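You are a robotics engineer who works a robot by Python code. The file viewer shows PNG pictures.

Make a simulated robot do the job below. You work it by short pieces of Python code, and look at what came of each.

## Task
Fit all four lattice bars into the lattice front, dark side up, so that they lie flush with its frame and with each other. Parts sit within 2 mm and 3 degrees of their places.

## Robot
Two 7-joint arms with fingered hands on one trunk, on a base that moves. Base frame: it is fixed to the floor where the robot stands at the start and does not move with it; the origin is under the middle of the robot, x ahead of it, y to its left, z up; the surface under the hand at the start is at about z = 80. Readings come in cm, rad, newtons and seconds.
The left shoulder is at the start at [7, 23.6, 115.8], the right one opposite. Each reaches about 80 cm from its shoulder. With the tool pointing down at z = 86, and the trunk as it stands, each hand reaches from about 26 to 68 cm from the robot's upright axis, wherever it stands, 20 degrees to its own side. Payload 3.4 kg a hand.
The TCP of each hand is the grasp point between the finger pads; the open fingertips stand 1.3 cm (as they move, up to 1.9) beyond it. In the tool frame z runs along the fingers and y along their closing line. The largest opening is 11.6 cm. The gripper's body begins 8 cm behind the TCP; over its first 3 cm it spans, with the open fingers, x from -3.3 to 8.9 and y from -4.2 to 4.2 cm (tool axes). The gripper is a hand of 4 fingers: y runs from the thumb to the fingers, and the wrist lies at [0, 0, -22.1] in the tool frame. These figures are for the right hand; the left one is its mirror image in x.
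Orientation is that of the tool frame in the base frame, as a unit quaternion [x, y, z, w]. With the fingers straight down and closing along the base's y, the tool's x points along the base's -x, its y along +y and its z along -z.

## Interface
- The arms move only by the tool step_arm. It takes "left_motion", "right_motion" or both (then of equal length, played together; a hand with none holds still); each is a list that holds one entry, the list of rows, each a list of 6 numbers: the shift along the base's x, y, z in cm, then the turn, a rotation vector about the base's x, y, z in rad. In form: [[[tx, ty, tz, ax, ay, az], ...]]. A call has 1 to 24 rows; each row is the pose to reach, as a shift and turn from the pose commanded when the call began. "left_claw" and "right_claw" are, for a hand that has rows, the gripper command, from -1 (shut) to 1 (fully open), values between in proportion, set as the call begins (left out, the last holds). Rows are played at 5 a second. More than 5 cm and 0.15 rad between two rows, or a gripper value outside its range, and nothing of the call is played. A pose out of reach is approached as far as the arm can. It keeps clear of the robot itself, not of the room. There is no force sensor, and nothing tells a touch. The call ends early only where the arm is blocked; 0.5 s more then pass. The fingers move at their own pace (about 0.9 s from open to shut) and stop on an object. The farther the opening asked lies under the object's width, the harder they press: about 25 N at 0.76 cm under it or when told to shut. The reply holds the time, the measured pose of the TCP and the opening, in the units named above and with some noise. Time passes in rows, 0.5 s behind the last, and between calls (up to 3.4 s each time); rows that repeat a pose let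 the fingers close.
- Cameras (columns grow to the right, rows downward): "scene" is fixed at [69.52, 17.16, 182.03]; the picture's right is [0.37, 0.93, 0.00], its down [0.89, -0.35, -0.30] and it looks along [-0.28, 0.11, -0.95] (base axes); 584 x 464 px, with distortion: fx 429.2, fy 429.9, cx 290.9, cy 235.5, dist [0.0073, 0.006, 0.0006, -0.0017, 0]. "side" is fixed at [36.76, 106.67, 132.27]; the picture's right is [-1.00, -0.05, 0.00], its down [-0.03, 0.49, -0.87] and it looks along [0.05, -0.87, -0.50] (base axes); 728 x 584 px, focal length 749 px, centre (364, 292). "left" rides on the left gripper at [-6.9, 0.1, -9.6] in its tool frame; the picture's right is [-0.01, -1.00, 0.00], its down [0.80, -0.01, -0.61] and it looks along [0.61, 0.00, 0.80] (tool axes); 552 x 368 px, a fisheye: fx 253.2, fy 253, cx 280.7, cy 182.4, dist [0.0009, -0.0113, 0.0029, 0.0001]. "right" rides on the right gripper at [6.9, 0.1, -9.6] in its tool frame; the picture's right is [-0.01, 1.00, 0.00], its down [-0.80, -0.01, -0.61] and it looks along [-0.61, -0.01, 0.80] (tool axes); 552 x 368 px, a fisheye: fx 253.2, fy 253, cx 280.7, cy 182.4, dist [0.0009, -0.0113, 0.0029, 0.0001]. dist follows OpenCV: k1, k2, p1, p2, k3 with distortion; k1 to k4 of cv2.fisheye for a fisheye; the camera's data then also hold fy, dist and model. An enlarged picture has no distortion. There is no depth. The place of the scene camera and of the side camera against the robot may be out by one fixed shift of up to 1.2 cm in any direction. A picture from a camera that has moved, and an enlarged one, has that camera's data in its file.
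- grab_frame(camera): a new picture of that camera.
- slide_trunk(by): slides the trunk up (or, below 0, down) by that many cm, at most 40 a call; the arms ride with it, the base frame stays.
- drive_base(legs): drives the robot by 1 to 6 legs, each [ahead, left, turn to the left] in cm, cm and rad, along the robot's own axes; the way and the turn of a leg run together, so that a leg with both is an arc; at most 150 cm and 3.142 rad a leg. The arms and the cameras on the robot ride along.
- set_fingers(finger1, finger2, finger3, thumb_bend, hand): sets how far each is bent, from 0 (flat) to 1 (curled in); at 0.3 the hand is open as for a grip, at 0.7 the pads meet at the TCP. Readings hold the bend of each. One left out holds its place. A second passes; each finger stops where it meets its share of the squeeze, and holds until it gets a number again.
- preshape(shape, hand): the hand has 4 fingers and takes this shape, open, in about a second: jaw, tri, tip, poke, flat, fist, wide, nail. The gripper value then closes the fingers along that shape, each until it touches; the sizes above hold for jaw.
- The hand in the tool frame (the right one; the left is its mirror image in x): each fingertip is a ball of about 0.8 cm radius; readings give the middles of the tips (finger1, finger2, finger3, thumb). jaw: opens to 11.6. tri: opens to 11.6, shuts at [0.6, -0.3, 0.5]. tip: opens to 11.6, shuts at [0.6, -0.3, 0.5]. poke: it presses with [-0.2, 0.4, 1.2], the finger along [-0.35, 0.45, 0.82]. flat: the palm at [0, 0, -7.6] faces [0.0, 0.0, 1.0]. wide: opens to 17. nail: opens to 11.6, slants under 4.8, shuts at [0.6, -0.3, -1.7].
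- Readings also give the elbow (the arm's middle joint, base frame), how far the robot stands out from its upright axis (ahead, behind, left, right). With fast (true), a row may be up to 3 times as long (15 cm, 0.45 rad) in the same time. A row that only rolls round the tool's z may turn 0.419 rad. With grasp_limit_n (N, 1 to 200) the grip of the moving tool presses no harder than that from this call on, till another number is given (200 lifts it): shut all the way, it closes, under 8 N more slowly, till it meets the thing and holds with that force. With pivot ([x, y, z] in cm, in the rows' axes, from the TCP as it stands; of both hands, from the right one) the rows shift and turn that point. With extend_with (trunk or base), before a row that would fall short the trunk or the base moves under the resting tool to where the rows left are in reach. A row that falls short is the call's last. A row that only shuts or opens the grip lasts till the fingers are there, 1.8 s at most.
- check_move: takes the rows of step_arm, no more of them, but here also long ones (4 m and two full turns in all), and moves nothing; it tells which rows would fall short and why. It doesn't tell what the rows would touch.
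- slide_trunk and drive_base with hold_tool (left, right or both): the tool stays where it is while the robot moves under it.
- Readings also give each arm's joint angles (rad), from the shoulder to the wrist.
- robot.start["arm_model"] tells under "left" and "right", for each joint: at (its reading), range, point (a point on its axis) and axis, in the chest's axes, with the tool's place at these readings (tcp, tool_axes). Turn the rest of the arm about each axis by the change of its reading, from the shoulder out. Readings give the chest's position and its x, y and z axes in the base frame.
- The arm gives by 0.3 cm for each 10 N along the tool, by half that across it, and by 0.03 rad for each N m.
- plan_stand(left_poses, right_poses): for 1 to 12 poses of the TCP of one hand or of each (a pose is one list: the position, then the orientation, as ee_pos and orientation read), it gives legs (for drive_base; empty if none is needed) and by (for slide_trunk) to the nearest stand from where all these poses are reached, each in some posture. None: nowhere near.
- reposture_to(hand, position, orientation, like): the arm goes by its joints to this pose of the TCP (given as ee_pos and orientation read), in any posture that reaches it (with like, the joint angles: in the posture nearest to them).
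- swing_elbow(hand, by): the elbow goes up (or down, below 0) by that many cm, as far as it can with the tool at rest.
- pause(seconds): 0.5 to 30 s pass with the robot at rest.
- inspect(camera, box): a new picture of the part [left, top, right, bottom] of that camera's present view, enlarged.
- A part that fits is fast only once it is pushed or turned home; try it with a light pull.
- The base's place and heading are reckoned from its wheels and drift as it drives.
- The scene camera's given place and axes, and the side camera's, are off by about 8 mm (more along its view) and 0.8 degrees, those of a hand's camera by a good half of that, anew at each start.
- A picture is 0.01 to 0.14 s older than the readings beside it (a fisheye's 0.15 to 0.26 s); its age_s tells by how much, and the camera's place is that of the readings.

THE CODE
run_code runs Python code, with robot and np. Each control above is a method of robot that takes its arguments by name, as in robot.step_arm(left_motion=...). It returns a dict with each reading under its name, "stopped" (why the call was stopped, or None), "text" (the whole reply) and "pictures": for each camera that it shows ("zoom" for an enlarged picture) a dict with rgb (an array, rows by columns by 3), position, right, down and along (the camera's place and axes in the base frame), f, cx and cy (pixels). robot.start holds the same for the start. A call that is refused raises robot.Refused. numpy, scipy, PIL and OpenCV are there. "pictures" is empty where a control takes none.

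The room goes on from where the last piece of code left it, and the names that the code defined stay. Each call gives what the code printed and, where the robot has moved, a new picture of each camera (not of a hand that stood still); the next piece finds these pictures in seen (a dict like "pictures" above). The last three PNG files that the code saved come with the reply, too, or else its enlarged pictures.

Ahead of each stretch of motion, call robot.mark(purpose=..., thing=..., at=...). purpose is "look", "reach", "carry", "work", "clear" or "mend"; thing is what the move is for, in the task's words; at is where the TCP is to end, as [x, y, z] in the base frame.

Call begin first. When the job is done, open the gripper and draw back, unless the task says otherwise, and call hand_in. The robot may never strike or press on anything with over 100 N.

Request:
begin()

```text
The code runs in /workdir/runs/start0.
time: 0.0
left_ee_pos: [29.62, 38.6, 105.57]
left_orientation: [0.0, 1.0, 0.0, -0.001]
left_grip_width: 11.58
left_shape: jaw
left_bend: [0.3, 0.3, 0.3, 0.3]
left_fingertips: [[-1.97, 6.6, 0.54], [1.97, 6.66, 0.5], [1.94, -6.61, 0.55], [-1.89, -6.61, 0.48]]
left_joint angles: [-0.972, 1.375, 1.475, 2.283, 1.822, -2.012, 2.15]
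left_elbow: [5.06, 51.08, 114.37]
right_ee_pos: [46.97, 7.45, 107.9]
right_orientation: [0.001, 1.0, -0.001, 0.0]
right_grip_width: 11.59
right_shape: jaw
right_bend: [0.3, 0.3, 0.3, 0.3]
right_fingertips: [[1.81, 6.69, 0.53], [-1.98, 6.62, 0.54], [-1.84, -6.62, 0.51], [1.89, -6.61, 0.55]]
right_joint angles: [1.588, -0.131, -1.079, 1.107, 1.353, -2.012, -0.38]
right_elbow: [33.9, -17.61, 117.74]
trunk travel left (down, up): [-66.5, 27.5]
robot x, y, heading: [0.01, 0.21, -0.003]
stands out: [51.5, 26.3, 57.5, 29.3]
chest position: [0.25, 0.26, 115.72]
chest axes: [[1.0, 0.0, -0.0022], [0.0, 1.0, -0.0019], [0.0022, 0.0019, 1.0]]
at 0 s; pictures: scene, right, left, side
```

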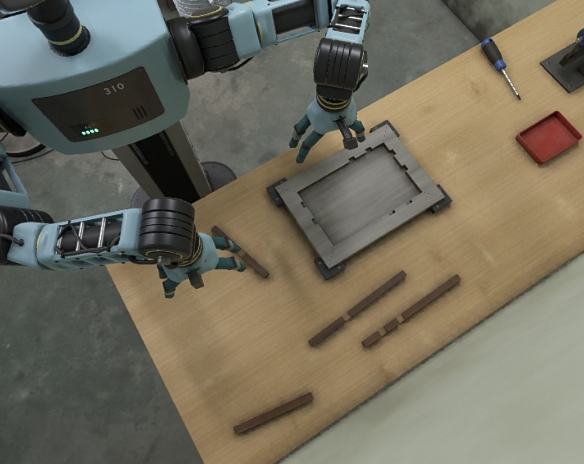

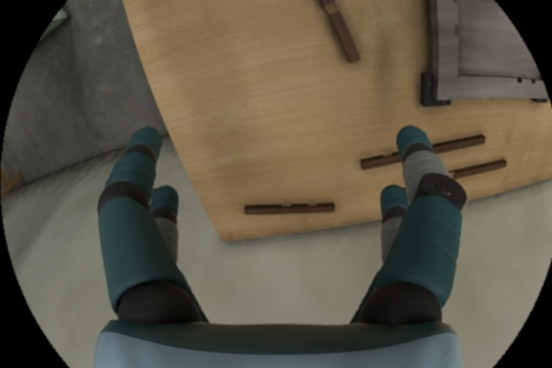

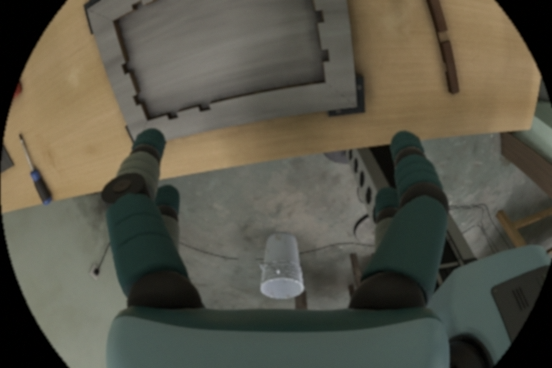

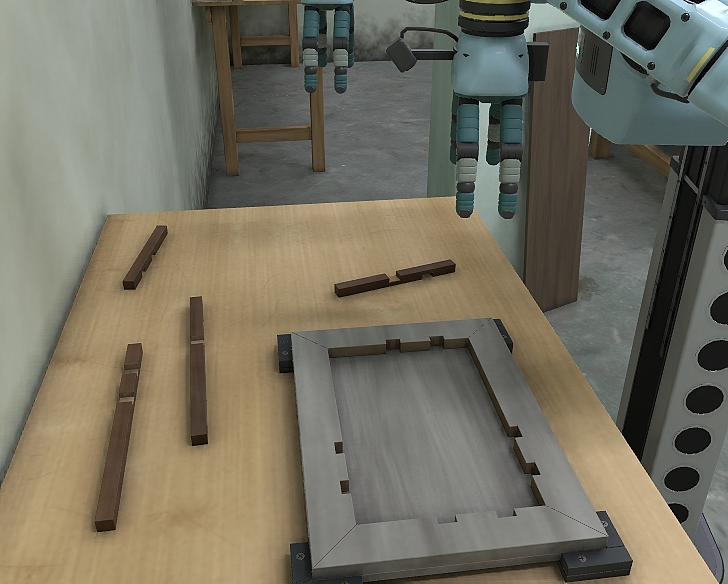

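```python
print(robot.start.keys())
print({k:{kk:vv for kk,vv in v.items() if kk!='rgb'} for k,v in robot.start['pictures'].items()})
print(robot.start['arm_model'])
r=robot.inspect(camera='scene',box=[255,105,465,290])
print(r['text'])
r=robot.inspect(camera='side',box=[270,300,640,584])
print(r['text'])
```

```text
dict_keys(['stopped', 'text', 'time', 'left_ee_pos', 'left_orientation', 'left_grip_width', 'left_shape', 'left_bend', 'left_fingertips', 'left_joint angles', 'left_elbow', 'right_ee_pos', 'right_orientation', 'right_grip_width', 'right_shape', 'right_bend', 'right_fingertips', 'right_joint angles', 'right_elbow', 'trunk travel left (down, up)', 'robot x, y, heading', 'stands out', 'chest position', 'chest axes', 'pictures', 'arm_model'])
{'scene': {'position': array([ 69.52,  17.16, 182.03]), 'right': array([0.367 , 0.9302, 0.    ]), 'down': array([ 0.8879, -0.3503, -0.2982]), 'along': array([-0.2774,  0.1094, -0.9545]), 'f': 429.2, 'cx': 290.9, 'cy': 235.5, 'fy': 429.9, 'dist': array([ 0.0073,  0.006 ,  0.0006, -0.0017,  0.    ]), 'model': 'radial', 'age_s': 0.021}, 'right': {'position': array([ 39.87,   7.41, 117.35]), 'right': array([ 0.0104,  1.    , -0.002 ]), 'down': array([ 0.7953, -0.007 ,  0.6062]), 'along': array([ 0.6061, -0.0079, -0.7954]), 'f': 253.2, 'cx': 280.7, 'cy': 182.4, 'fy': 253.0, 'dist': array([ 0.0009, -0.0113,  0.0029,  0.0001]), 'model': 'fisheye', 'age_s': 0.2}, 'left': {'position': array([ 36.44,  38.65, 115.12]), 'right': array([ 7.9e-03, -1.0e+00,  6.0e-04]), 'down': array([-0.7944, -0.0059,  0.6074]), 'along': array([-0.6074, -0.0053, -0.7945]), 'f': 253.2, 'cx': 280.7, 'cy': 182.4, 'fy': 253.0, 'dist': array([ 0.0009, -0.0113,  0.0029,  0.0001]), 'model': 'fisheye', 'age_s': 0.167}, 'side': {'position': array([ 36.76, 106.67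, 132.27]), 'right': array([-0.9986, -0.0523,  0.    ]), 'down': array([-0.0259,  0.4948, -0.8686]), 'along': array([ 0.0454, -0.8674, -0.4955]), 'f': 748.8, 'cx': 364.0, 'cy': 292.0, 'age_s': 0.033}}
{'left': {'at': [-0.97232, 1.37584, 1.47533, 2.28376, 1.82212, -2.01236, 2.15059], 'range': [[-1.15192, 2.96706], [-0.40143, 2.56563], [-2.56563, 2.56563], [0.03491, 2.51327], [-2.86234, 2.86234], [-2.00713, 2.00713], [-3.00197, 3.00197]], 'point': [[6.75, 16.7, 0.05], [6.75, 23.39, 0.07], [5.44, 31.45, -0.82], [4.84, 50.78, -1.52], [13.44, 48.45, 3.3], [29.01, 38.2, 12.15], [29.03, 38.21, 6.65]], 'axis': [[0.0, -1.0, -0.0019], [0.5652, 0.0015, -0.8249], [0.1598, -0.9813, 0.1077], [0.4855, -0.0168, -0.8741], [-0.7547, 0.4966, -0.4288], [-0.5482, -0.8363, -0.0038], [-0.0033, -0.0024, 1.0]], 'slides': [False, False, False, False, False, False, False], 'tcp': [29.08, 38.25, -9.99], 'tool_axes': [[-1.0, 0.0004, -0.0033], [0.0004, 1.0, 0.0024], [0.0033, 0.0024, -1.0]]}, 'right': {'at': [1.58895, -0.1302, -1.07931, 1.10619, 1.35246, -2.01236, -0.38013], 'range': [[-1.15192, 2.96706], [-0.40143, 2.56563], [-2.56563, 2.56563], [0.03491, 2.51327], [-2.86234, 2.86234], [-2.00713, 2.00713], [-3.00197, 3.00197]], 'point': [[6.75, -17.13, -0.01], [6.75, -23.82, -0.02], [14.88, -22.76, 0.15], [33.51, -17.77, 1.89], [39.44, -10.41, 5.51], [46.32, 6.9, 14.4], [46.34, 6.91, 8.9]], 'axis': [[0.0, -1.0, -0.0019], [0.0203, 0.0019, -0.9998], [0.9913, 0.1297, 0.0204], [0.0433, -0.4696, 0.8818], [0.3333, 0.8389, 0.4304], [0.9288, -0.3705, 0.0027], [0.0037, 0.0021, -1.0]], 'slides': [False, False, False, False, False, False, False], 'tcp': [46.4, 6.94, -7.75], 'tool_axes': [[-1.0, -0.0006, -0.0037], [-0.0006, 1.0, 0.0021], [0.0037, 0.0021, -1.0]]}}
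2.50 times; it has an f, cx and cy of its own
1.97 times; it has an f, cx and cy of its own
at 0 s; pictures: 002_zoom.png, 003_zoom.png
```

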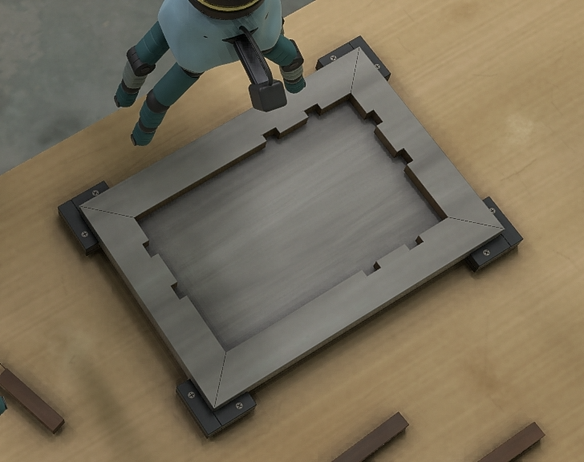

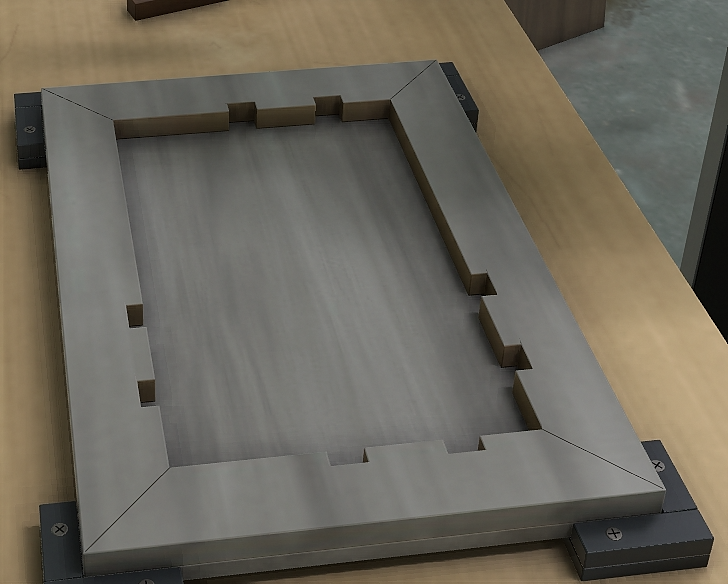

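```python
from PIL import Image
import cv2
Z={}
def zoom(cam,box,name=None):
    r=robot.inspect(camera=cam,box=box)
    p=r['pictures']['zoom']
    if name: Z[name]=p
    return p
def save(ims,fn):
    Image.fromarray(np.ascontiguousarray(ims)).save(fn)
a=zoom('side',[80,200,201,297],'sA')
b=zoom('side',[325,220,465,332],'sB')
c=zoom('side',[60,285,260,445],'sC')
d=zoom('side',[60,390,260,550],'sD')
print(a['rgb'].shape)
save(np.vstack([np.hstack([a['rgb'],b['rgb']]),np.hstack([c['rgb'],d['rgb']])]),'side_bars.png')
a=zoom('scene',[222,372,322,452],'cA')
b=zoom('scene',[190,212,290,292],'cB')
c=zoom('scene',[300,260,420,356],'cC')
d=zoom('scene',[350,262,470,358],'cD')
print(a['rgb'].shape,b['rgb'].shape,c['rgb'].shape,d['rgb'].shape)
save(np.vstack([np.hstack([a['rgb'],b['rgb']]),np.hstack([c['rgb'],d['rgb']])]),'scene_bars.png')
```

```text
(584, 728, 3)
(462, 584, 3) (462, 584, 3) (462, 584, 3) (462, 584, 3)
at 0 s; pictures: side_bars.png, scene_bars.png
```

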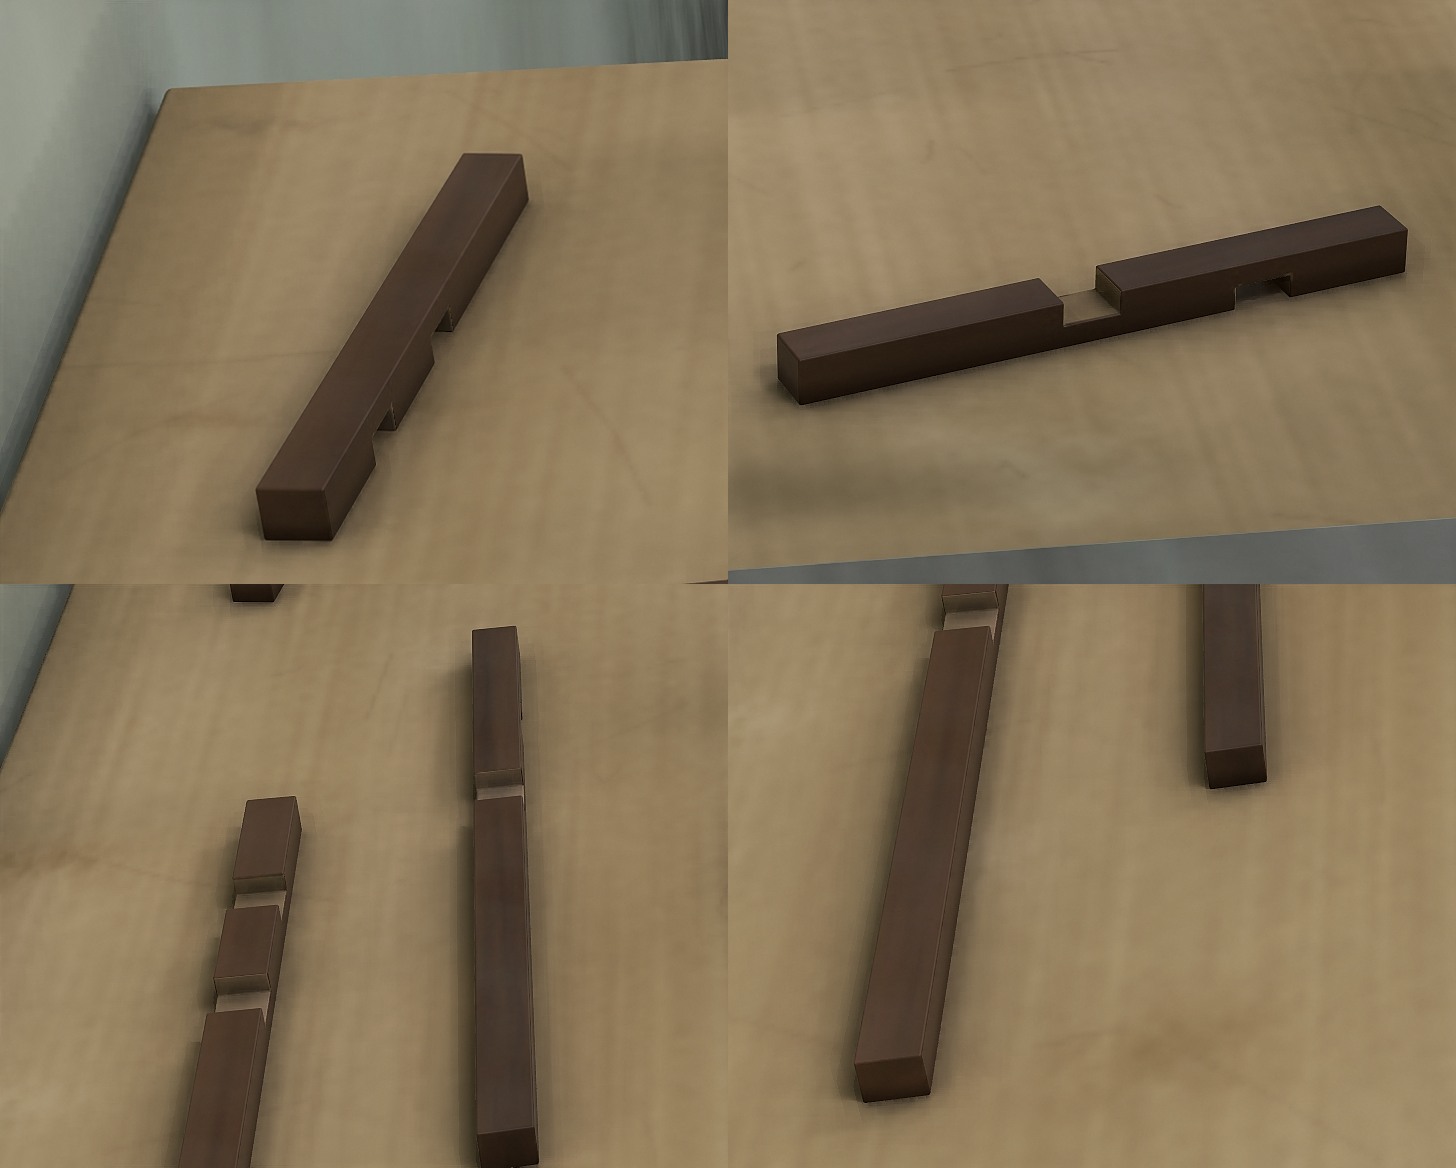

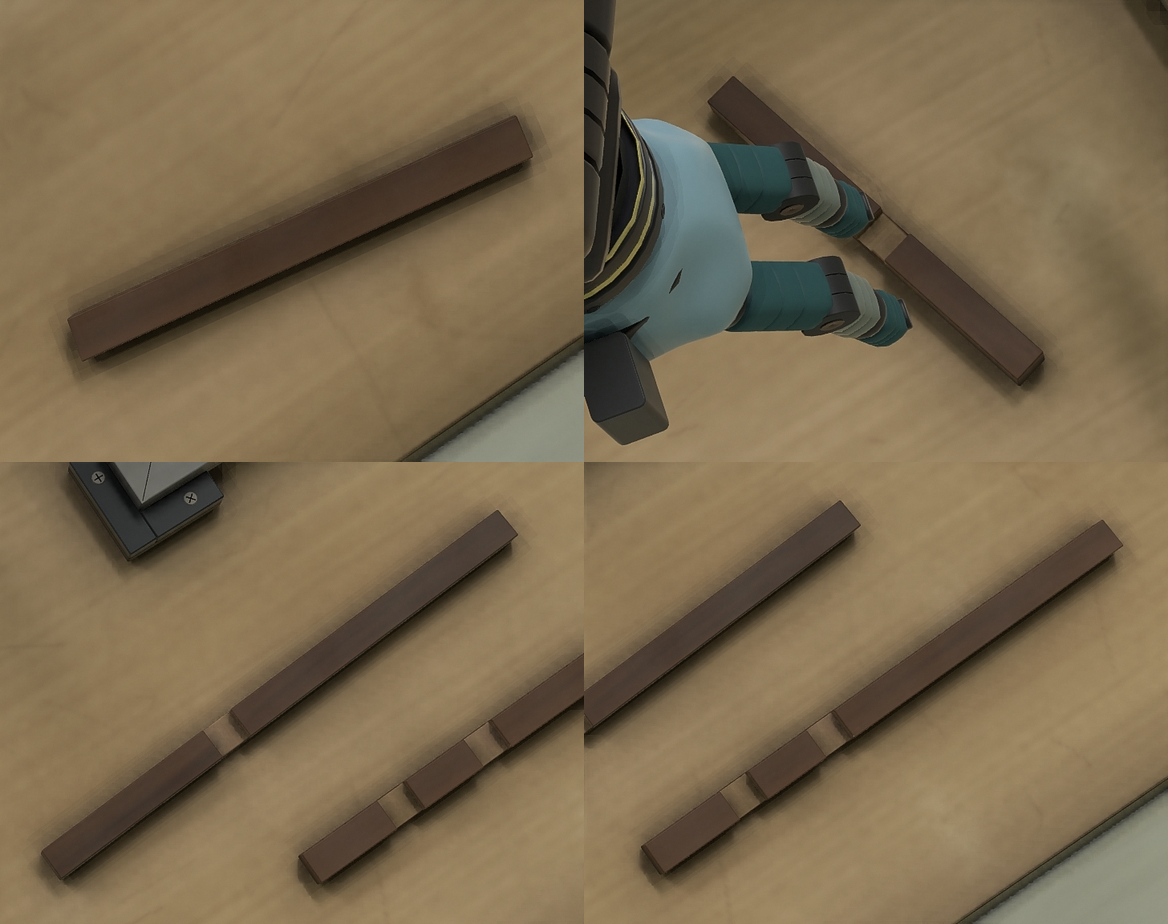

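```python
for k in ['sA','cA']:
    print({kk:vv for kk,vv in Z[k].items() if kk!='rgb'})
a=zoom('left',[70,0,380,170],'lF'); print({kk:vv for kk,vv in a.items() if kk!='rgb'}); print(a['rgb'].shape)
b=zoom('right',[300,0,400,70],'rB'); print({kk:vv for kk,vv in b.items() if kk!='rgb'})
c=zoom('right',[350,110,520,200],'rC')
d=zoom('right',[235,170,345,245],'rA')
print(b['rgb'].shape,c['rgb'].shape,d['rgb'].shape)
def tile(ims,cols=2):
    H=max(i.shape[0] for i in ims);W=max(i.shape[1] for i in ims)
    rows=(len(ims)+cols-1)//cols
    out=np.zeros((H*rows,W*cols,3),np.uint8)
    for n,i in enumerate(ims):
        out[(n//cols)*H:(n//cols)*H+i.shape[0],(n%cols)*W:(n%cols)*W+i.shape[1]]=i
    return out
save(tile([a['rgb'],b['rgb'],c['rgb'],d['rgb']]),'hand.png')
```

```text
{'position': array([ 36.76, 106.67, 132.27]), 'right': array([-0.9986, -0.0523,  0.    ]), 'down': array([-0.0259,  0.4948, -0.8686]), 'along': array([ 0.0454, -0.8674, -0.4955]), 'f': 4504.9, 'cx': 1708.7, 'cy': 553.7, 'age_s': 0.033}
{'position': array([ 69.52,  17.16, 182.03]), 'right': array([0.367 , 0.9302, 0.    ]), 'down': array([ 0.8879, -0.3503, -0.2982]), 'along': array([-0.2774,  0.1094, -0.9545]), 'f': 2492.3, 'cx': 400.6, 'cy': -789.5, 'age_s': 0.021}
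{'position': array([ 36.44,  38.65, 115.12]), 'right': array([ 7.9e-03, -1.0e+00,  6.0e-04]), 'down': array([-0.7944, -0.0059,  0.6074]), 'along': array([-0.6074, -0.0053, -0.7945]), 'f': 269.5, 'cx': 412.8, 'cy': 461.5, 'age_s': 0.167}
(552, 552, 3)
{'position': array([ 39.87,   7.41, 117.35]), 'right': array([ 0.0104,  1.    , -0.002 ]), 'down': array([ 0.7953, -0.007 ,  0.6062]), 'along': array([ 0.6061, -0.0079, -0.7954]), 'f': 985.6, 'cx': -80.7, 'cy': 995.1, 'age_s': 0.2}
(552, 552, 3) (552, 552, 3) (552, 552, 3)
at 0 s; pictures: hand.png
```

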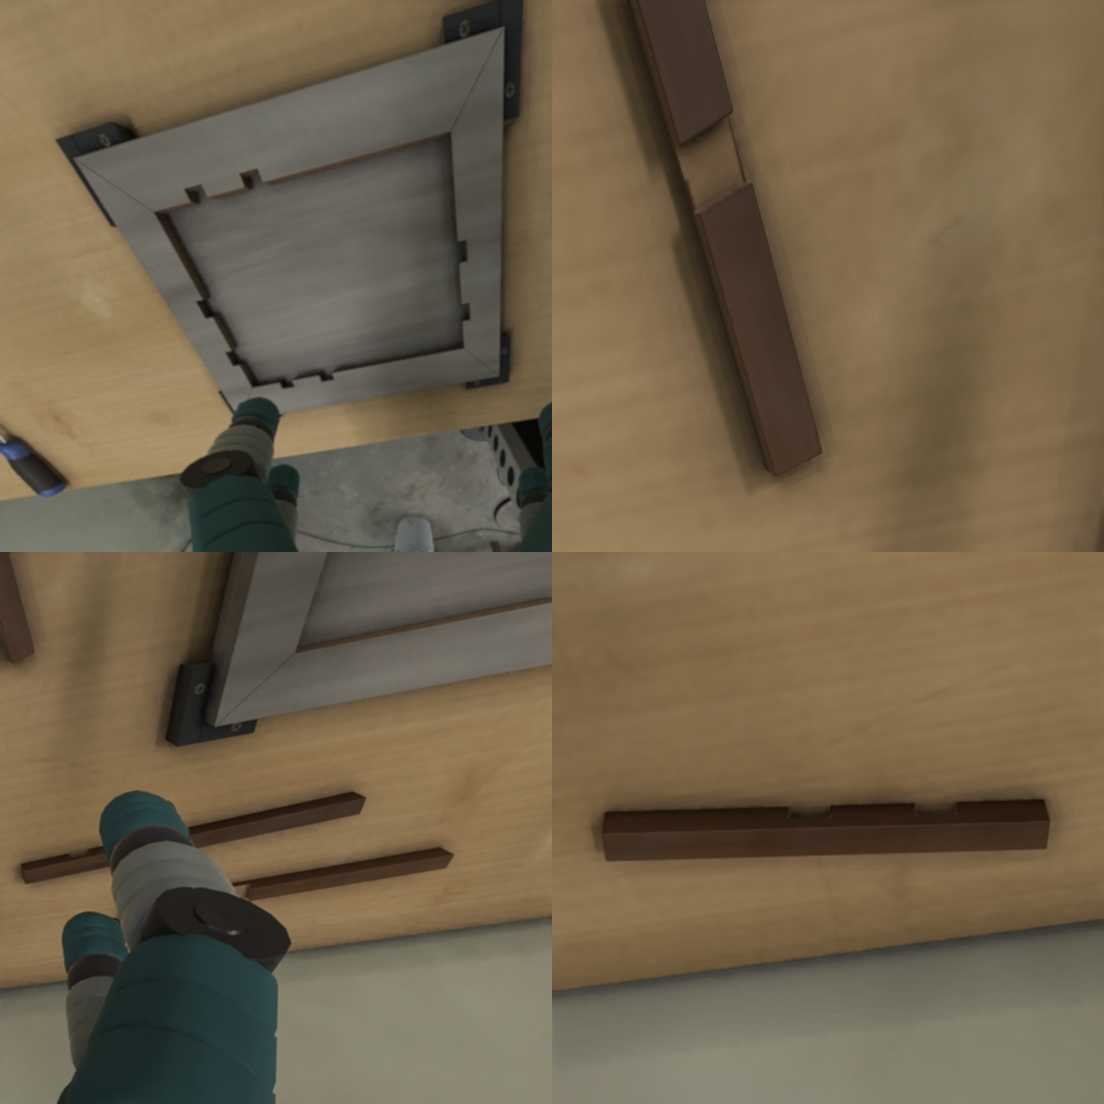

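```python
from scipy.spatial.transform import Rotation as Rot
from scipy.optimize import least_squares
from scipy import ndimage as ndi
def Rc(p): 
    M=np.array([p['right'],p['down'],p['along']],float)
    u,s,vt=np.linalg.svd(M); return u@vt
def proj(p,X):
    X=np.atleast_2d(np.array(X,float)); c=(X-p['position'])@Rc(p).T
    x=c[:,0]/c[:,2]; y=c[:,1]/c[:,2]
    m=p.get('model'); fy=p.get('fy',p['f'])
    if m=='fisheye':
        r=np.hypot(c[:,0],c[:,1]); th=np.arctan2(r,c[:,2]); k=p['dist']
        td=th*(1+k[0]*th**2+k[1]*th**4+k[2]*th**6+k[3]*th**8)
        x=c[:,0]/np.maximum(r,1e-9)*td; y=c[:,1]/np.maximum(r,1e-9)*td
    elif m=='radial':
        k1,k2,p1,p2,k3=p['dist']; r2=x*x+y*y; g=1+k1*r2+k2*r2**2+k3*r2**3
        x,y=x*g+2*p1*x*y+p2*(r2+2*x*x), y*g+p1*(r2+2*y*y)+2*p2*x*y
    return np.stack([p['f']*x+p['cx'],fy*y+p['cy']],1)
def ray(p,uv):
    uv=np.atleast_2d(np.array(uv,float)); fy=p.get('fy',p['f'])
    x=(uv[:,0]-p['cx'])/p['f']; y=(uv[:,1]-p['cy'])/fy
    m=p.get('model')
    if m=='fisheye':
        td=np.hypot(x,y); th=td.copy(); k=p['dist']
        for _ in range(10): th=td/(1+k[0]*th**2+k[1]*th**4+k[2]*th**6+k[3]*th**8)
        d=np.stack([x/np.maximum(td,1e-9)*np.sin(th),y/np.maximum(td,1e-9)*np.sin(th),np.cos(th)],1)
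    else:
        if m=='radial':
            K=np.eye(3); u=cv2.undistortPoints(np.stack([x,y],1)[:,None,:],K,np.array(p['dist'])); x,y=u[:,0,0],u[:,0,1]
        d=np.stack([x,y,np.ones_like(x)],1)
    d=d@Rc(p); return d/np.linalg.norm(d,axis=1,keepdims=True)
def onz(p,uv,z):
    d=ray(p,uv); t=(z-p['position'][2])/d[:,2]; return p['position']+d*t[:,None]
def mosaic(cam,box,scale=6.0):
    base=robot.start['pictures'][cam]; H,W=base['rgb'].shape[:2]
    tw,th=W/scale,H/scale
    l,t,r,b=box
    nx=max(1,int(np.ceil((r-l-6)/(tw-8)))); ny=max(1,int(np.ceil((b-t-6)/(th-8))))
    F=base['f']*scale; cx=(base['cx']-l)*scale; cy=(base['cy']-t)*scale
    OW,OH=int((r-l)*scale),int((b-t)*scale)
    acc=np.zeros((OH,OW,3),np.float32); w=np.zeros((OH,OW),np.float32)
    for y0 in np.linspace(t,max(t,b-th),ny):
        for x0 in np.linspace(l,max(l,r-tw),nx):
            p=zoom(cam,[int(x0),int(y0),min(W,int(x0+tw)+1),min(H,int(y0+th)+1)])
            s=F/p['f']; M=np.array([[s,0,cx-s*p['cx']],[0,s,cy-s*p['cy']]])
            im=p['rgb'].astype(np.float32); h_,w_=im.shape[:2]
            ww=np.minimum.outer(np.minimum(np.arange(h_),np.arange(h_)[::-1]),np.minimum(np.arange(w_),np.arange(w_)[::-1])).astype(np.float32)
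            ww=np.clip(ww,0,40)**2
            wi=cv2.warpAffine(ww,M,(OW,OH)); acc+=cv2.warpAffine(im,M,(OW,OH),flags=cv2.INTER_LINEAR)*wi[...,None]; w+=wi
    out={k:p[k] for k in ['position','right','down','along']}
    out.update(f=F,cx=cx,cy=cy,rgb=np.clip(acc/np.maximum(w,1e-6)[...,None],0,255).astype(np.uint8),cam=cam)
    return out
MS=mosaic('scene',[190,105,480,450])
MD=mosaic('side',[80,210,650,584],scale=4.0)
print(MS['rgb'].shape,MD['rgb'].shape)
save(MS['rgb'][0:1100,400:1650],'ms_frame.png')
save(MD['rgb'][400:1496,760:2280],'md_frame.png')
```

```text
(2070, 1740, 3) (1496, 2280, 3)
at 0 s; pictures: ms_frame.png, md_frame.png
```

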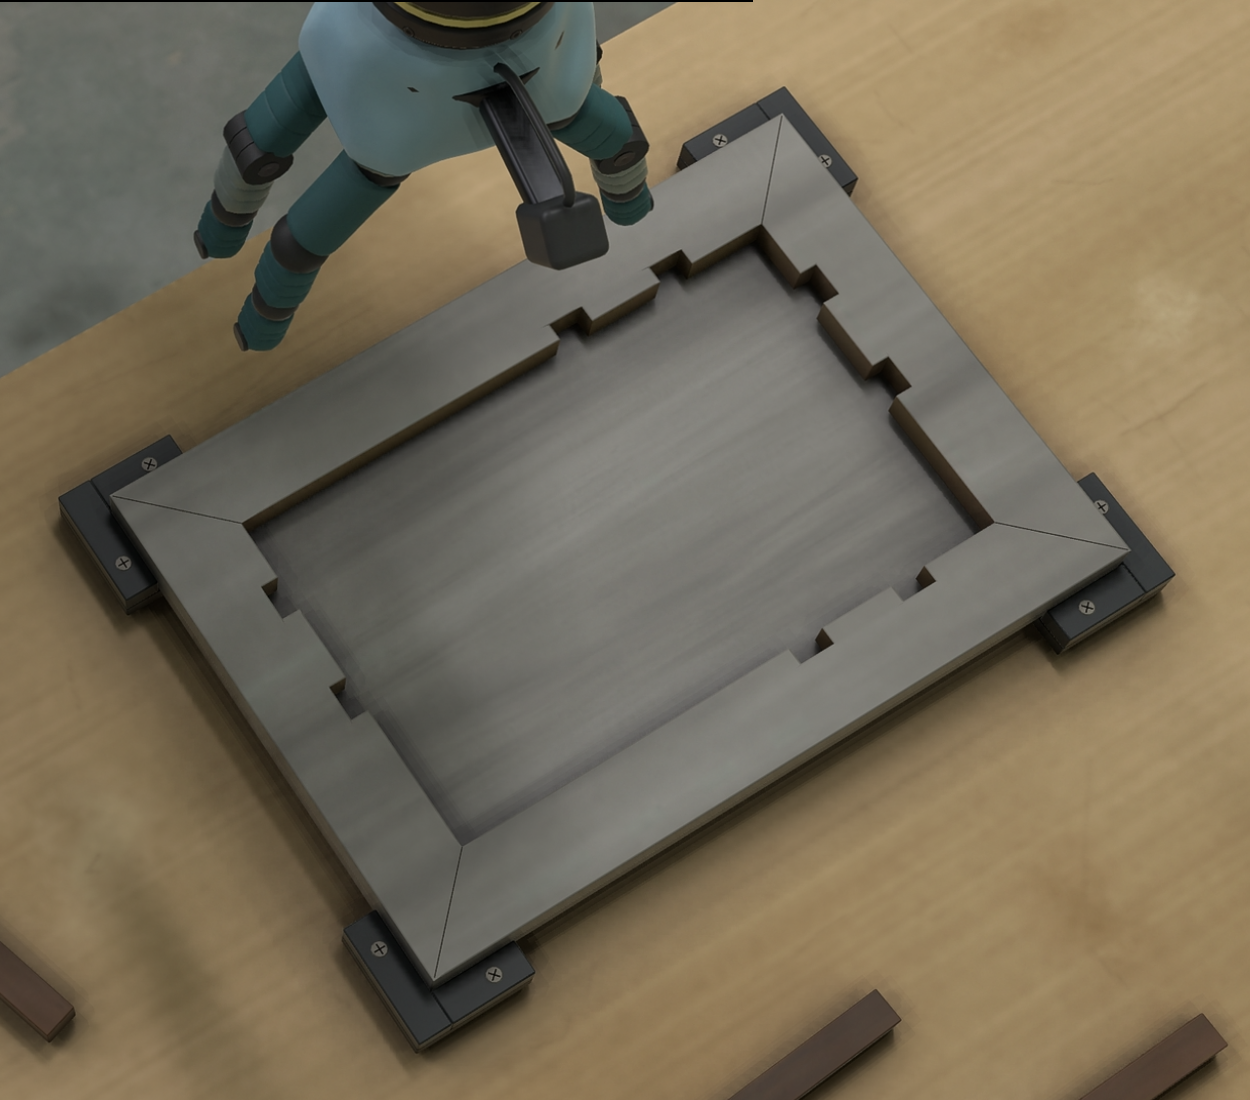

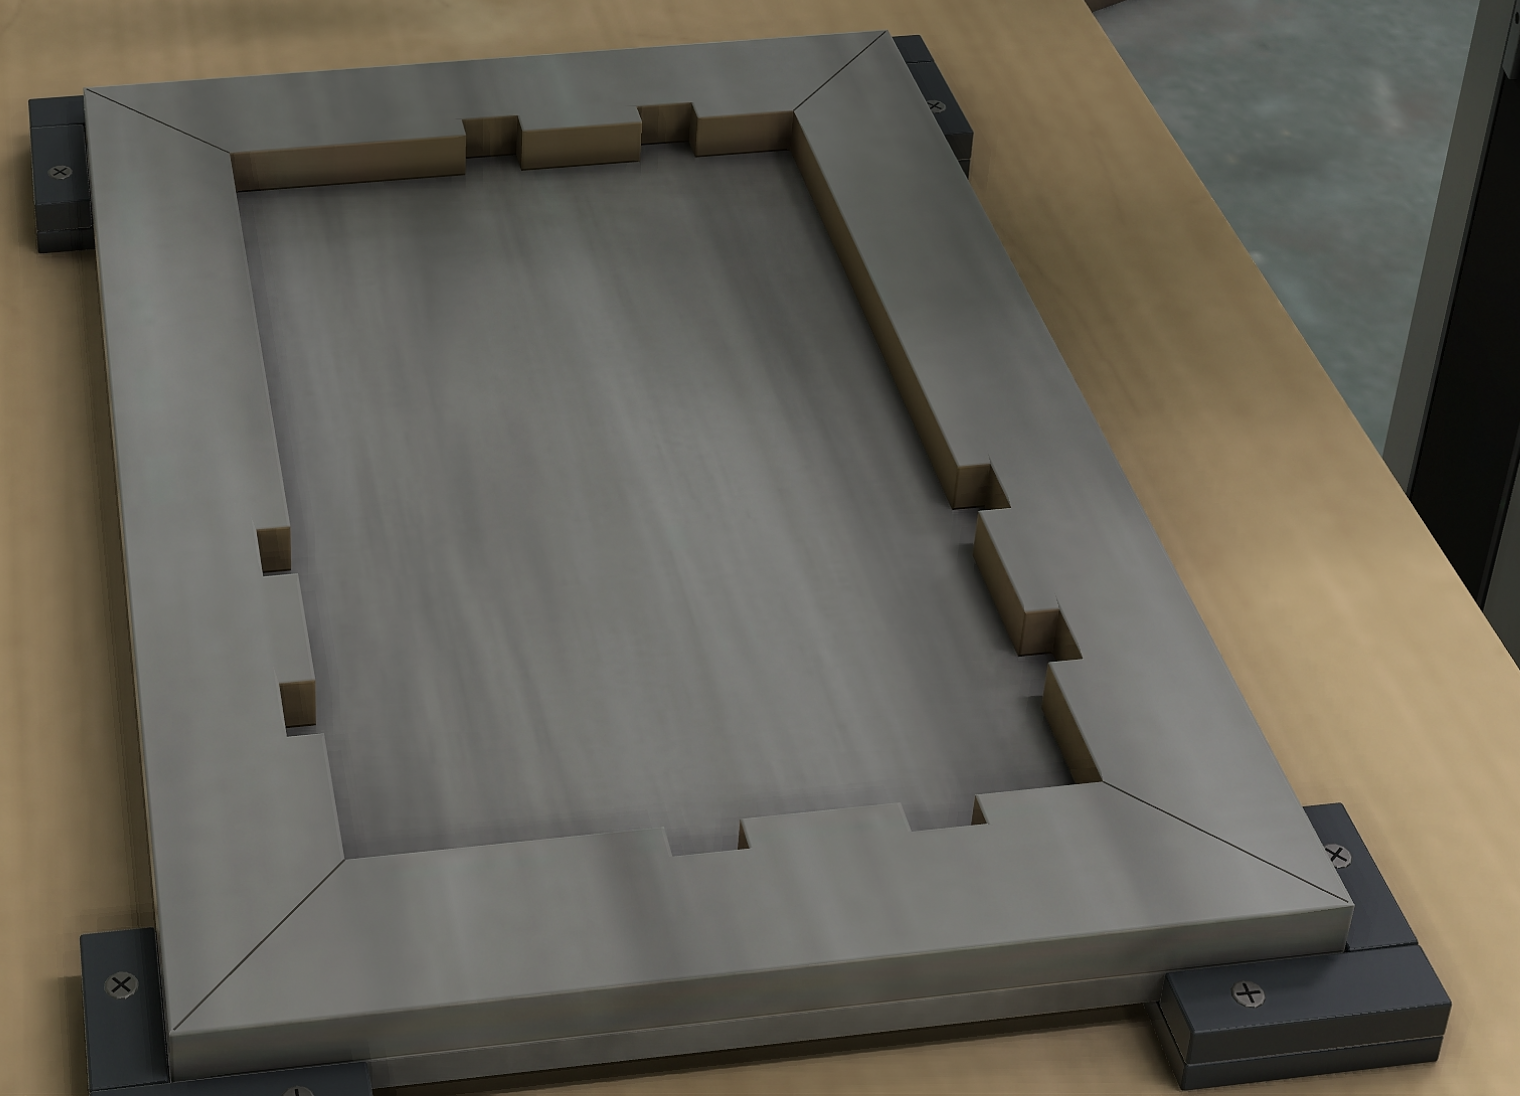

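```python
def tri(obs):
    A=np.zeros((3,3));b=np.zeros(3)
    for p,uv in obs:
        d=ray(p,uv)[0]; M=np.eye(3)-np.outer(d,d); A+=M;b+=M@p['position']
    X=np.linalg.solve(A,b)
    res=[np.linalg.norm(np.cross(X-p['position'],ray(p,uv)[0])) for p,uv in obs]
    return X,res
np.set_printoptions(precision=2,suppress=True,linewidth=160)
sc={'o--':(111,495),'o-+':(782,114),'o++':(1130,549),'o+-':(435,981),'i--':(243,523),'i-+':(762,224),'i++':(994,522),'i+-':(462,845)}
sd={'o+-':(84,88),'o--':(888,30),'o-+':(1353,905),'o++':(168,1035),'i+-':(231,152),'i--':(794,110),'i-+':(1102,781),'i++':(345,859)}
sc={k:np.array(v)+[400,0] for k,v in sc.items()}; sd={k:np.array(v)+[760,400] for k,v in sd.items()}
for k in sc:
    print(k,*tri([(MS,sc[k]),(MD,sd[k])]))
save(MS['rgb'][950:1600,650:1700],'ms_b.png')
save(MS['rgb'][650:2070,0:850],'ms_a.png')
save(MD['rgb'][0:1350,0:1550],'md_b.png')
```

```text
o-- [26.65 29.23 84.36] [np.float64(1.3880244627417249), np.float64(1.3880244627417169)]
o-+ [20.51 62.84 84.36] [np.float64(1.4274068408828777), np.float64(1.4274068408828684)]
o++ [44.27 67.02 84.15] [np.float64(1.3861490987116842), np.float64(1.3861490987116998)]
o+- [50.54 33.38 84.36] [np.float64(1.37753807266415), np.float64(1.3775380726641224)]
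i-- [29.81 33.81 84.38] [np.float64(1.4079812364851383), np.float64(1.4079812364851299)]
i-+ [25.07 59.66 84.36] [np.float64(1.430133160232422), np.float64(1.430133160232414)]
i++ [41.1  62.43 84.2 ] [np.float64(1.419782234915445), np.float64(1.419782234915454)]
i+- [45.87 36.57 84.37] [np.float64(1.3619235297885046), np.float64(1.3619235297885097)]
at 0 s; pictures: ms_b.png, ms_a.png, md_b.png
```

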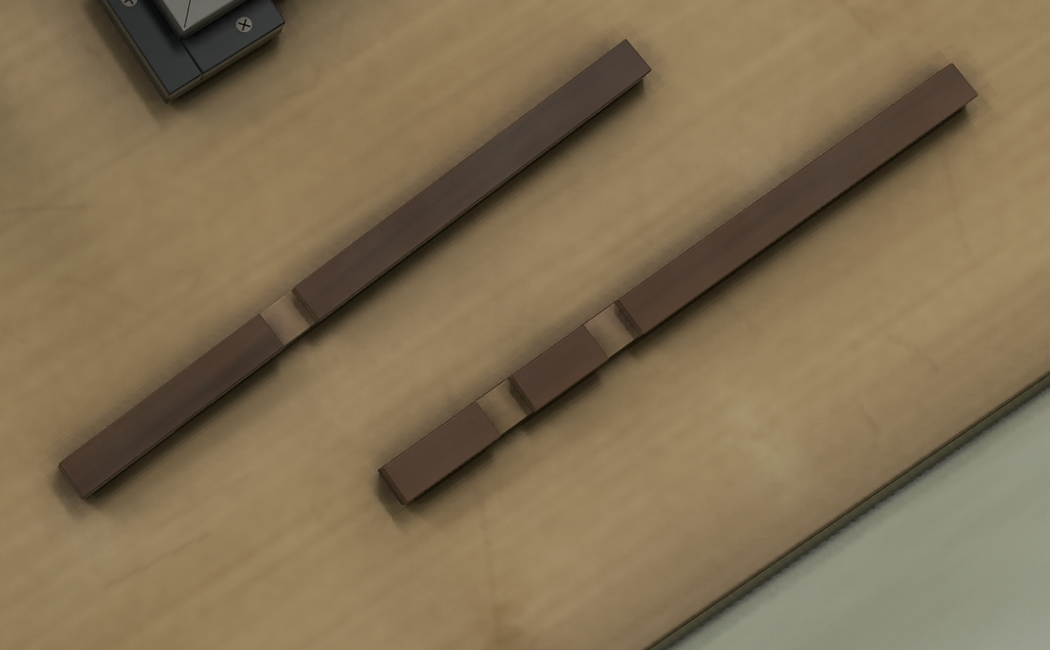

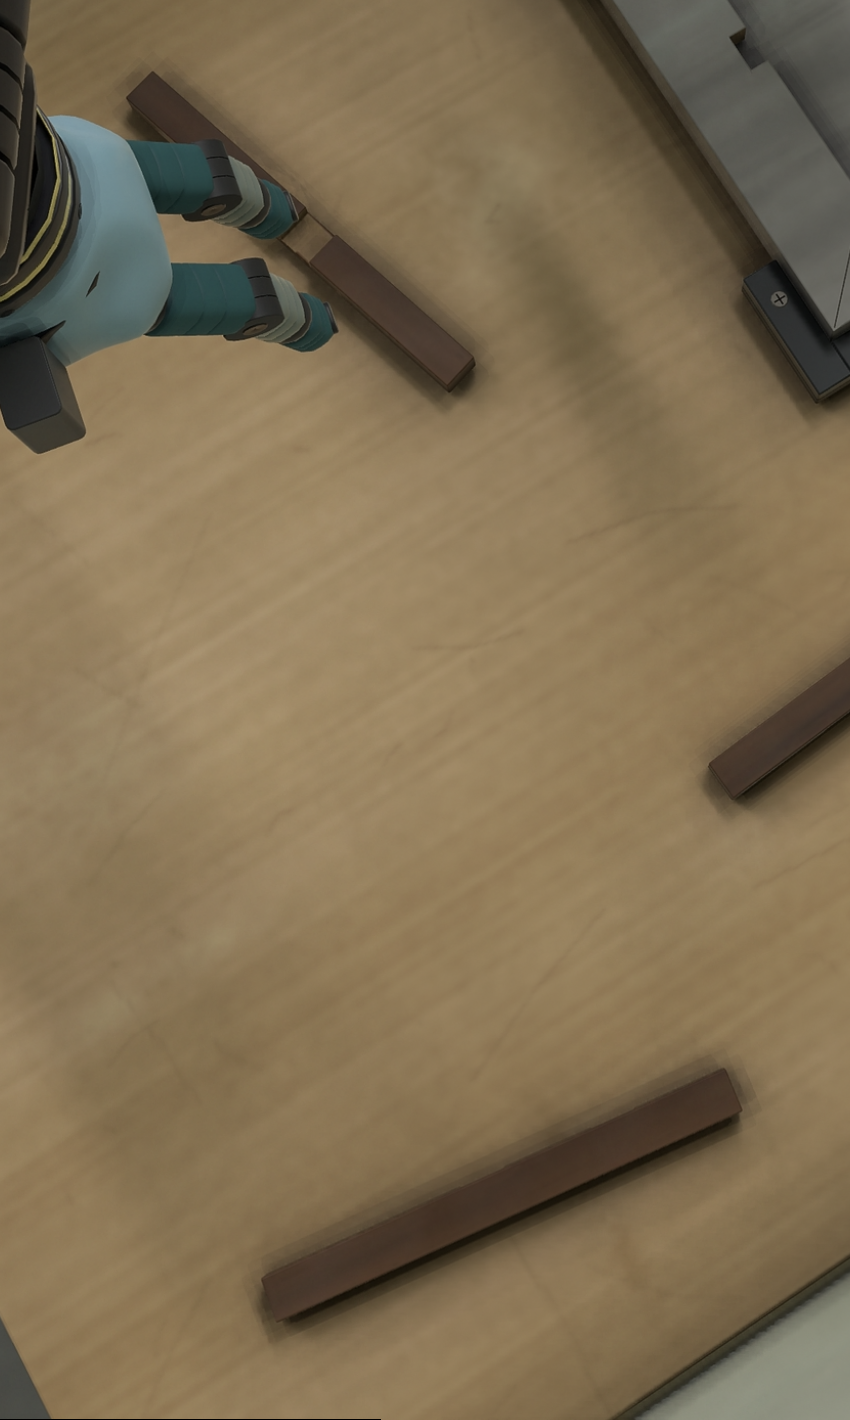

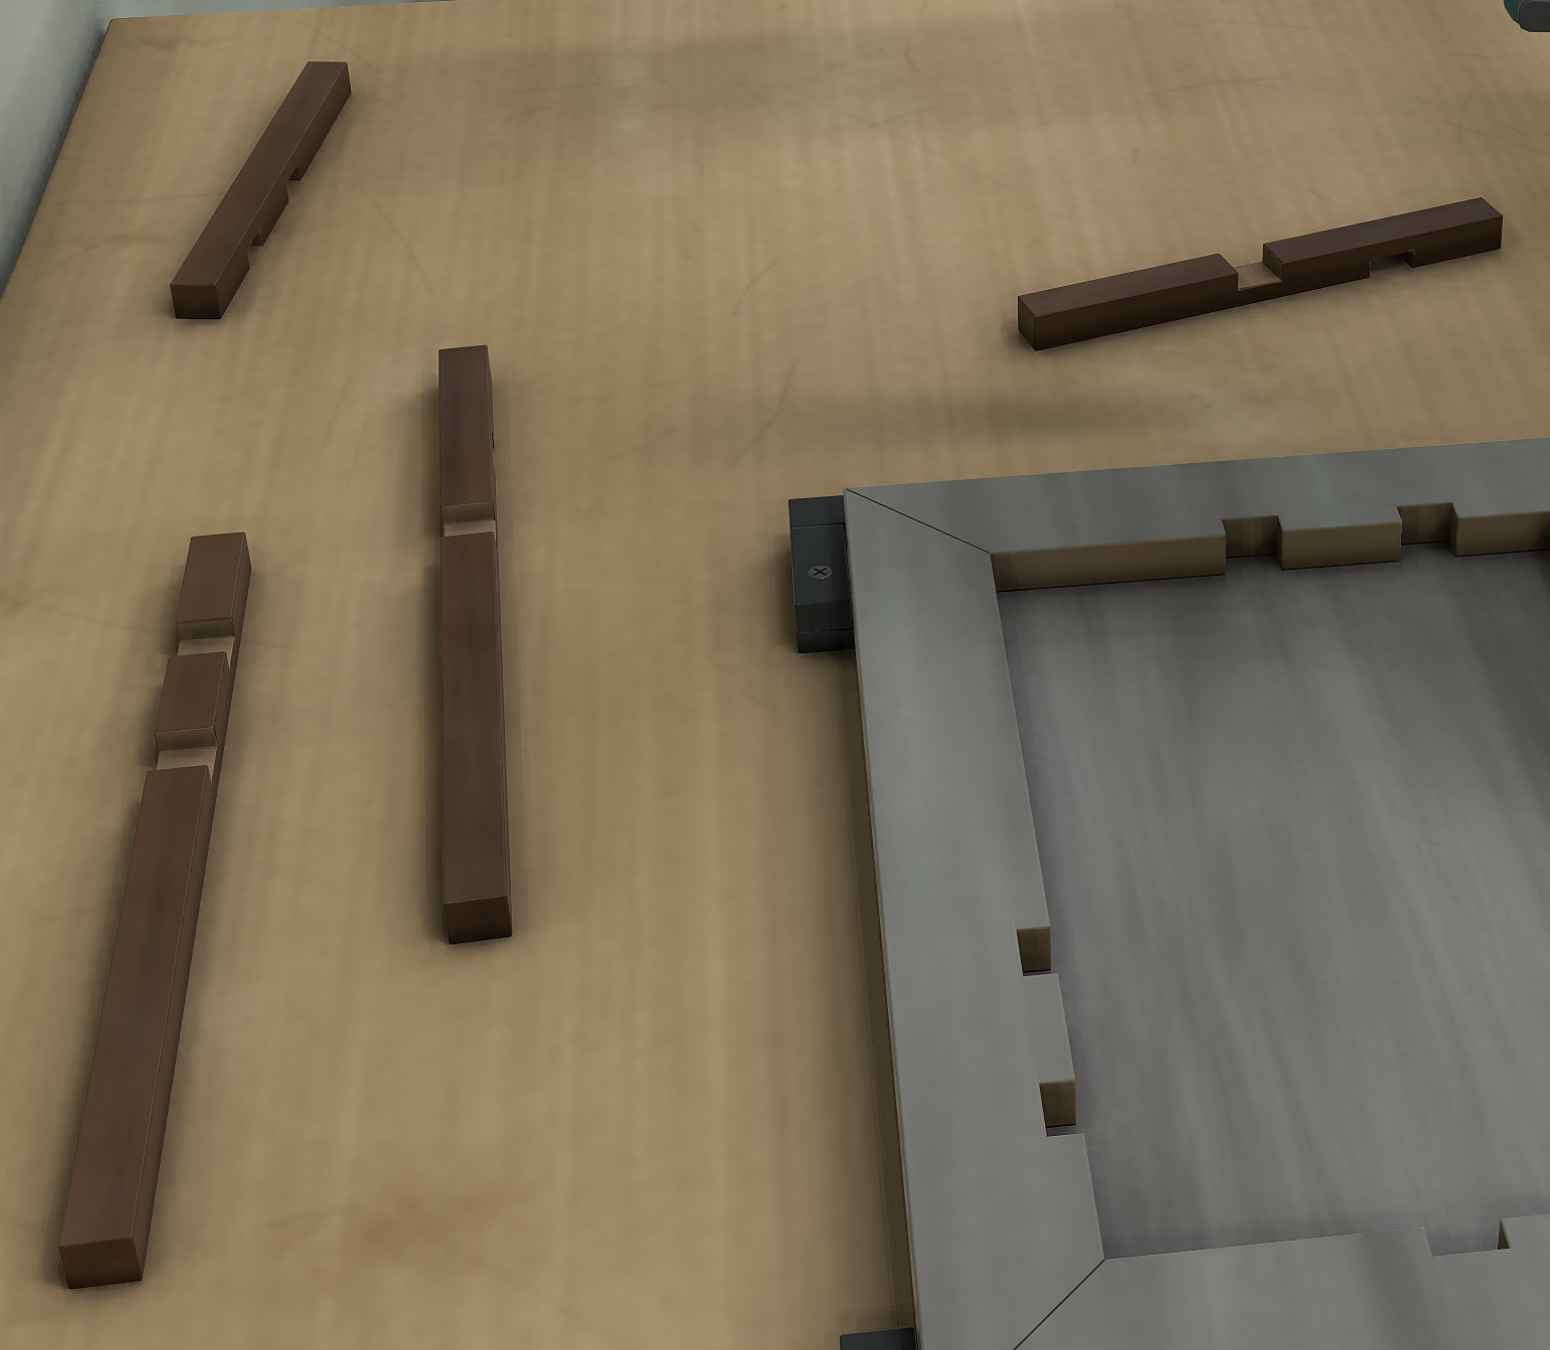

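```python
def Rz(a): c,s=np.cos(a),np.sin(a); return np.array([[c,-s,0],[s,c,0],[0,0,1.]])
S0=robot.start
def tool(r,h): return np.array(r[h+'_ee_pos'],float),Rot.from_quat(r[h+'_orientation']).as_matrix()
for k,c in [('lF','left'),('rB','right'),('rC','right'),('rA','right')]: Z[k]['cam']=c
P=dict(zt=80.,fx=35.5,fy=48.,fa=0.18,fH=2.6,ax=12.1,ay=17.1,bx=8.15,by=13.15,fd=1.4,
  u1=-4.3,u2=0.6,v1=4.,v2=9.,sw=1.8,sd=1.0,W=1.6,H=1.4,LL=28.,LS=18.,
  Ax=72.,Ay=4.,Aa=0.,Bx=38.,By=17.,Ba=-1.2,Cx=58.,Cy=37.,Ca=0.2,Dx=65.,Dy=48.,Da=0.2)
for c in ['scene','side','left','right']:
    for i in range(6): P[f'{c}{i}']=0.
def cam(p,P=None):
    P=P or globals()['P']
    c=p['cam']; d=np.array([P[f'{c}{i}'] for i in range(6)]); R=Rc(p)
    q=dict(p); q['position']=np.array(p['position'])+d[:3]@R
    R2=Rot.from_rotvec(d[3:]).as_matrix().T@R
    q['right'],q['down'],q['along']=R2
    return q
def FP(P,u,v,w=0): return np.array([P['fx'],P['fy'],P['zt']+P['fH']])+Rz(P['fa'])@np.array([u,v,w])
def BL(P,b): return P['LL'] if b in 'CD' else P['LS']
def BP(P,b,u,v,w=0): return np.array([P[b+'x'],P[b+'y'],P['zt']+P['H']])+Rz(P[b+'a'])@np.array([u,v,w])
def pt(P,n):
    s={'+':1,'-':-1}
    if n[0]=='o': return FP(P,s[n[1]]*P['ax'],s[n[2]]*P['ay'])
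    if n[0]=='i': return FP(P,s[n[1]]*P['bx'],s[n[2]]*P['by'],-P['fd'] if len(n)>3 else 0)
    return BP(P,n[0],s[n[1]]*P['W']/2,s[n[2]]*BL(P,n[0])/2,-P['H'] if len(n)>3 else 0)
OB=[(MS,k,v) for k,v in sc.items()]+[(MD,k,v) for k,v in sd.items()]
def add(p,off,d):
    for k,v in d.items(): OB.append((p,k,np.array(v,float)+off))
add(MD,(760,400),{'i+-b':(237,191),'i--b':(792,150)})
add(MS,(650,950),{'C--':(59,467),'C+-':(84,499),'C-+':(626,39),'C++':(651,71),'D--':(381,470),'D+-':(405,504),'D-+':(952,63),'D++':(977,95)})
# B: local +y towards base +x  => local +x towards base -y
add(MS,(0,650),{'B+-':(127,98),'B--':(153,71),'B++':(448,387),'B-+':(474,359),'A--':(262,1278),'A+-':(279,1321),'A-+':(725,1068),'A++':(742,1110)})
add(MD,(0,0),{'A+-':(308,62),'A--':(346,63),'A++':(171,286),'A-+':(218,286),'A++b':(176,318),'A-+b':(221,318),
 'C+-':(439,350),'C--':(487,345),'C++':(444,903),'C-+':(507,896),'C++b':(449,943),'C-+b':(512,936),
 'D+-':(191,537),'D--':(245,533),'D++':(60,1245),'D-+':(135,1238),'D++b':(68,1288),'D-+b':(142,1280),
 'B++':(1018,297),'B-+':(1034,315),'B+-':(1482,197),'B--':(1502,215),'B-+b':(1036,350),'B--b':(1500,248)})
add(Z['lF'],(0,0),{'o++':(76,158),'o+-':(504,27),'i++':(157,212),'i+-':(452,132),'i--':(464,347),'i-+':(252,385)})
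add(Z['rC'],(0,0),{'o+-':(215,174),'i+-':(297,101)})
add(Z['rB'],(0,0),{'B++':(225,476),'B-+':(270,452)})
add(Z['rA'],(0,0),{'A--':(51,281),'A+-':(54,308),'A-+':(497,268),'A++':(494,296)})
def priors(P):
    r=[]
    for c,(st,sr) in {'scene':(1.0,0.012),'side':(1.0,0.012),'left':(0.3,0.006),'right':(0.3,0.006)}.items():
        r+=[P[f'{c}{i}']/(st if i<3 else sr) for i in range(6)]
    r.append((P['zt']-80)/1.0)
    return r
def fit(fun,keys,P,**kw):
    def f(x):
        Q=dict(P); Q.update(zip(keys,x)); return np.asarray(fun(Q))
    s=least_squares(f,[P[k] for k in keys],x_scale='jac',**kw)
    P.update(zip(keys,map(float,s.x)))
    cov=np.linalg.pinv(s.jac.T@s.jac)
    return s,dict(zip(keys,np.sqrt(np.diag(cov))))
def res0(P):
    cs={id(p):cam(p,P) for p,_,_ in OB}
    return np.concatenate([(proj(cs[id(p)],pt(P,n))[0]-uv)/1.5 for p,n,uv in OB]+[priors(P)])
keys=[k for k in P if k not in ('u1','u2','v1','v2','sw','sd')]
s,sg=fit(res0,keys,P)
print(s.cost,len(s.fun)); print({k:(round(P[k],3),round(sg[k],3)) for k in keys})
print([(p['cam'],n,np.round(proj(cam(p),pt(P,n))[0]-uv,1)) for p,n,uv in OB if np.linalg.norm(proj(cam(p),pt(P,n))[0]-uv)>2.5])
```

```text
26.97427326907936 169
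{'zt': (79.357, np.float64(0.364)), 'fx': (34.209, np.float64(0.247)), 'fy': (47.34, np.float64(0.285)), 'fa': (0.184, np.float64(0.004)), 'fH': (3.07, np.float64(0.044)), 'ax': (12.349, np.float64(0.095)), 'ay': (17.364, np.float64(0.134)), 'bx': (8.304, np.float64(0.065)), 'by': (13.34, np.float64(0.104)), 'fd': (1.357, np.float64(0.046)), 'W': (1.566, np.float64(0.019)), 'H': (1.306, np.float64(0.026)), 'LL': (28.345, np.float64(0.218)), 'LS': (18.228, np.float64(0.141)), 'Ax': (74.534, np.float64(0.363)), 'Ay': (9.121, np.float64(0.294)), 'Aa': (0.031, np.float64(0.004)), 'Bx': (37.181, np.float64(0.243)), 'By': (14.133, np.float64(0.254)), 'Ba': (-1.106, np.float64(0.005)), 'Cx': (60.334, np.float64(0.283)), 'Cy': (35.638, np.float64(0.253)), 'Ca': (0.255, np.float64(0.004)), 'Dx': (65.453, np.float64(0.311)), 'Dy': (47.163, np.float64(0.294)), 'Da': (0.219, np.float64(0.004)), 'scene0': (-1.184, np.float64(0.365)), 'scene1': (-0.125, np.float64(0.375)), 'scene2': (0.305, np.float64(0.577)), 'scene3': (0.011, np.float64(0.003)), 'scene4': (-0.009, np.float64(0.003)), 'scene5': (-0.002, np.float64(0.004)), 'side0': (-0.171, np.float64(0.374)), 'side1': (0.996, np.float64(0.317)), 'side2': (0.235, np.float64(0.624)), 'side3': (-0.006, np.float64(0.001)), 'side4': (-0.0, np.float64(0.003)), 'side5': (0.001, np.float64(0.002)), 'left0': (-0.057, np.float64(0.242)), 'left1': (-0.102, np.float64(0.225)), 'left2': (-0.452, np.float64(0.231)), 'left3': (0.004, np.float64(0.005)), 'left4': (-0.002, np.float64(0.004)), 'left5': (-0.001, np.float64(0.004)), 'right0': (0.002, np.float64(0.257)), 'right1': (-0.326, np.float64(0.237)), 'right2': (-0.087, np.float64(0.219)), 'right3': (0.002, np.float64(0.004)), 'right4': (0.005, np.float64(0.004)), 'right5': (-0.003, np.float64(0.004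))}
[('side', 'i+-b', array([-3.7,  0.9]))]
at 0 s; pictures: none, as the robot has not moved
```

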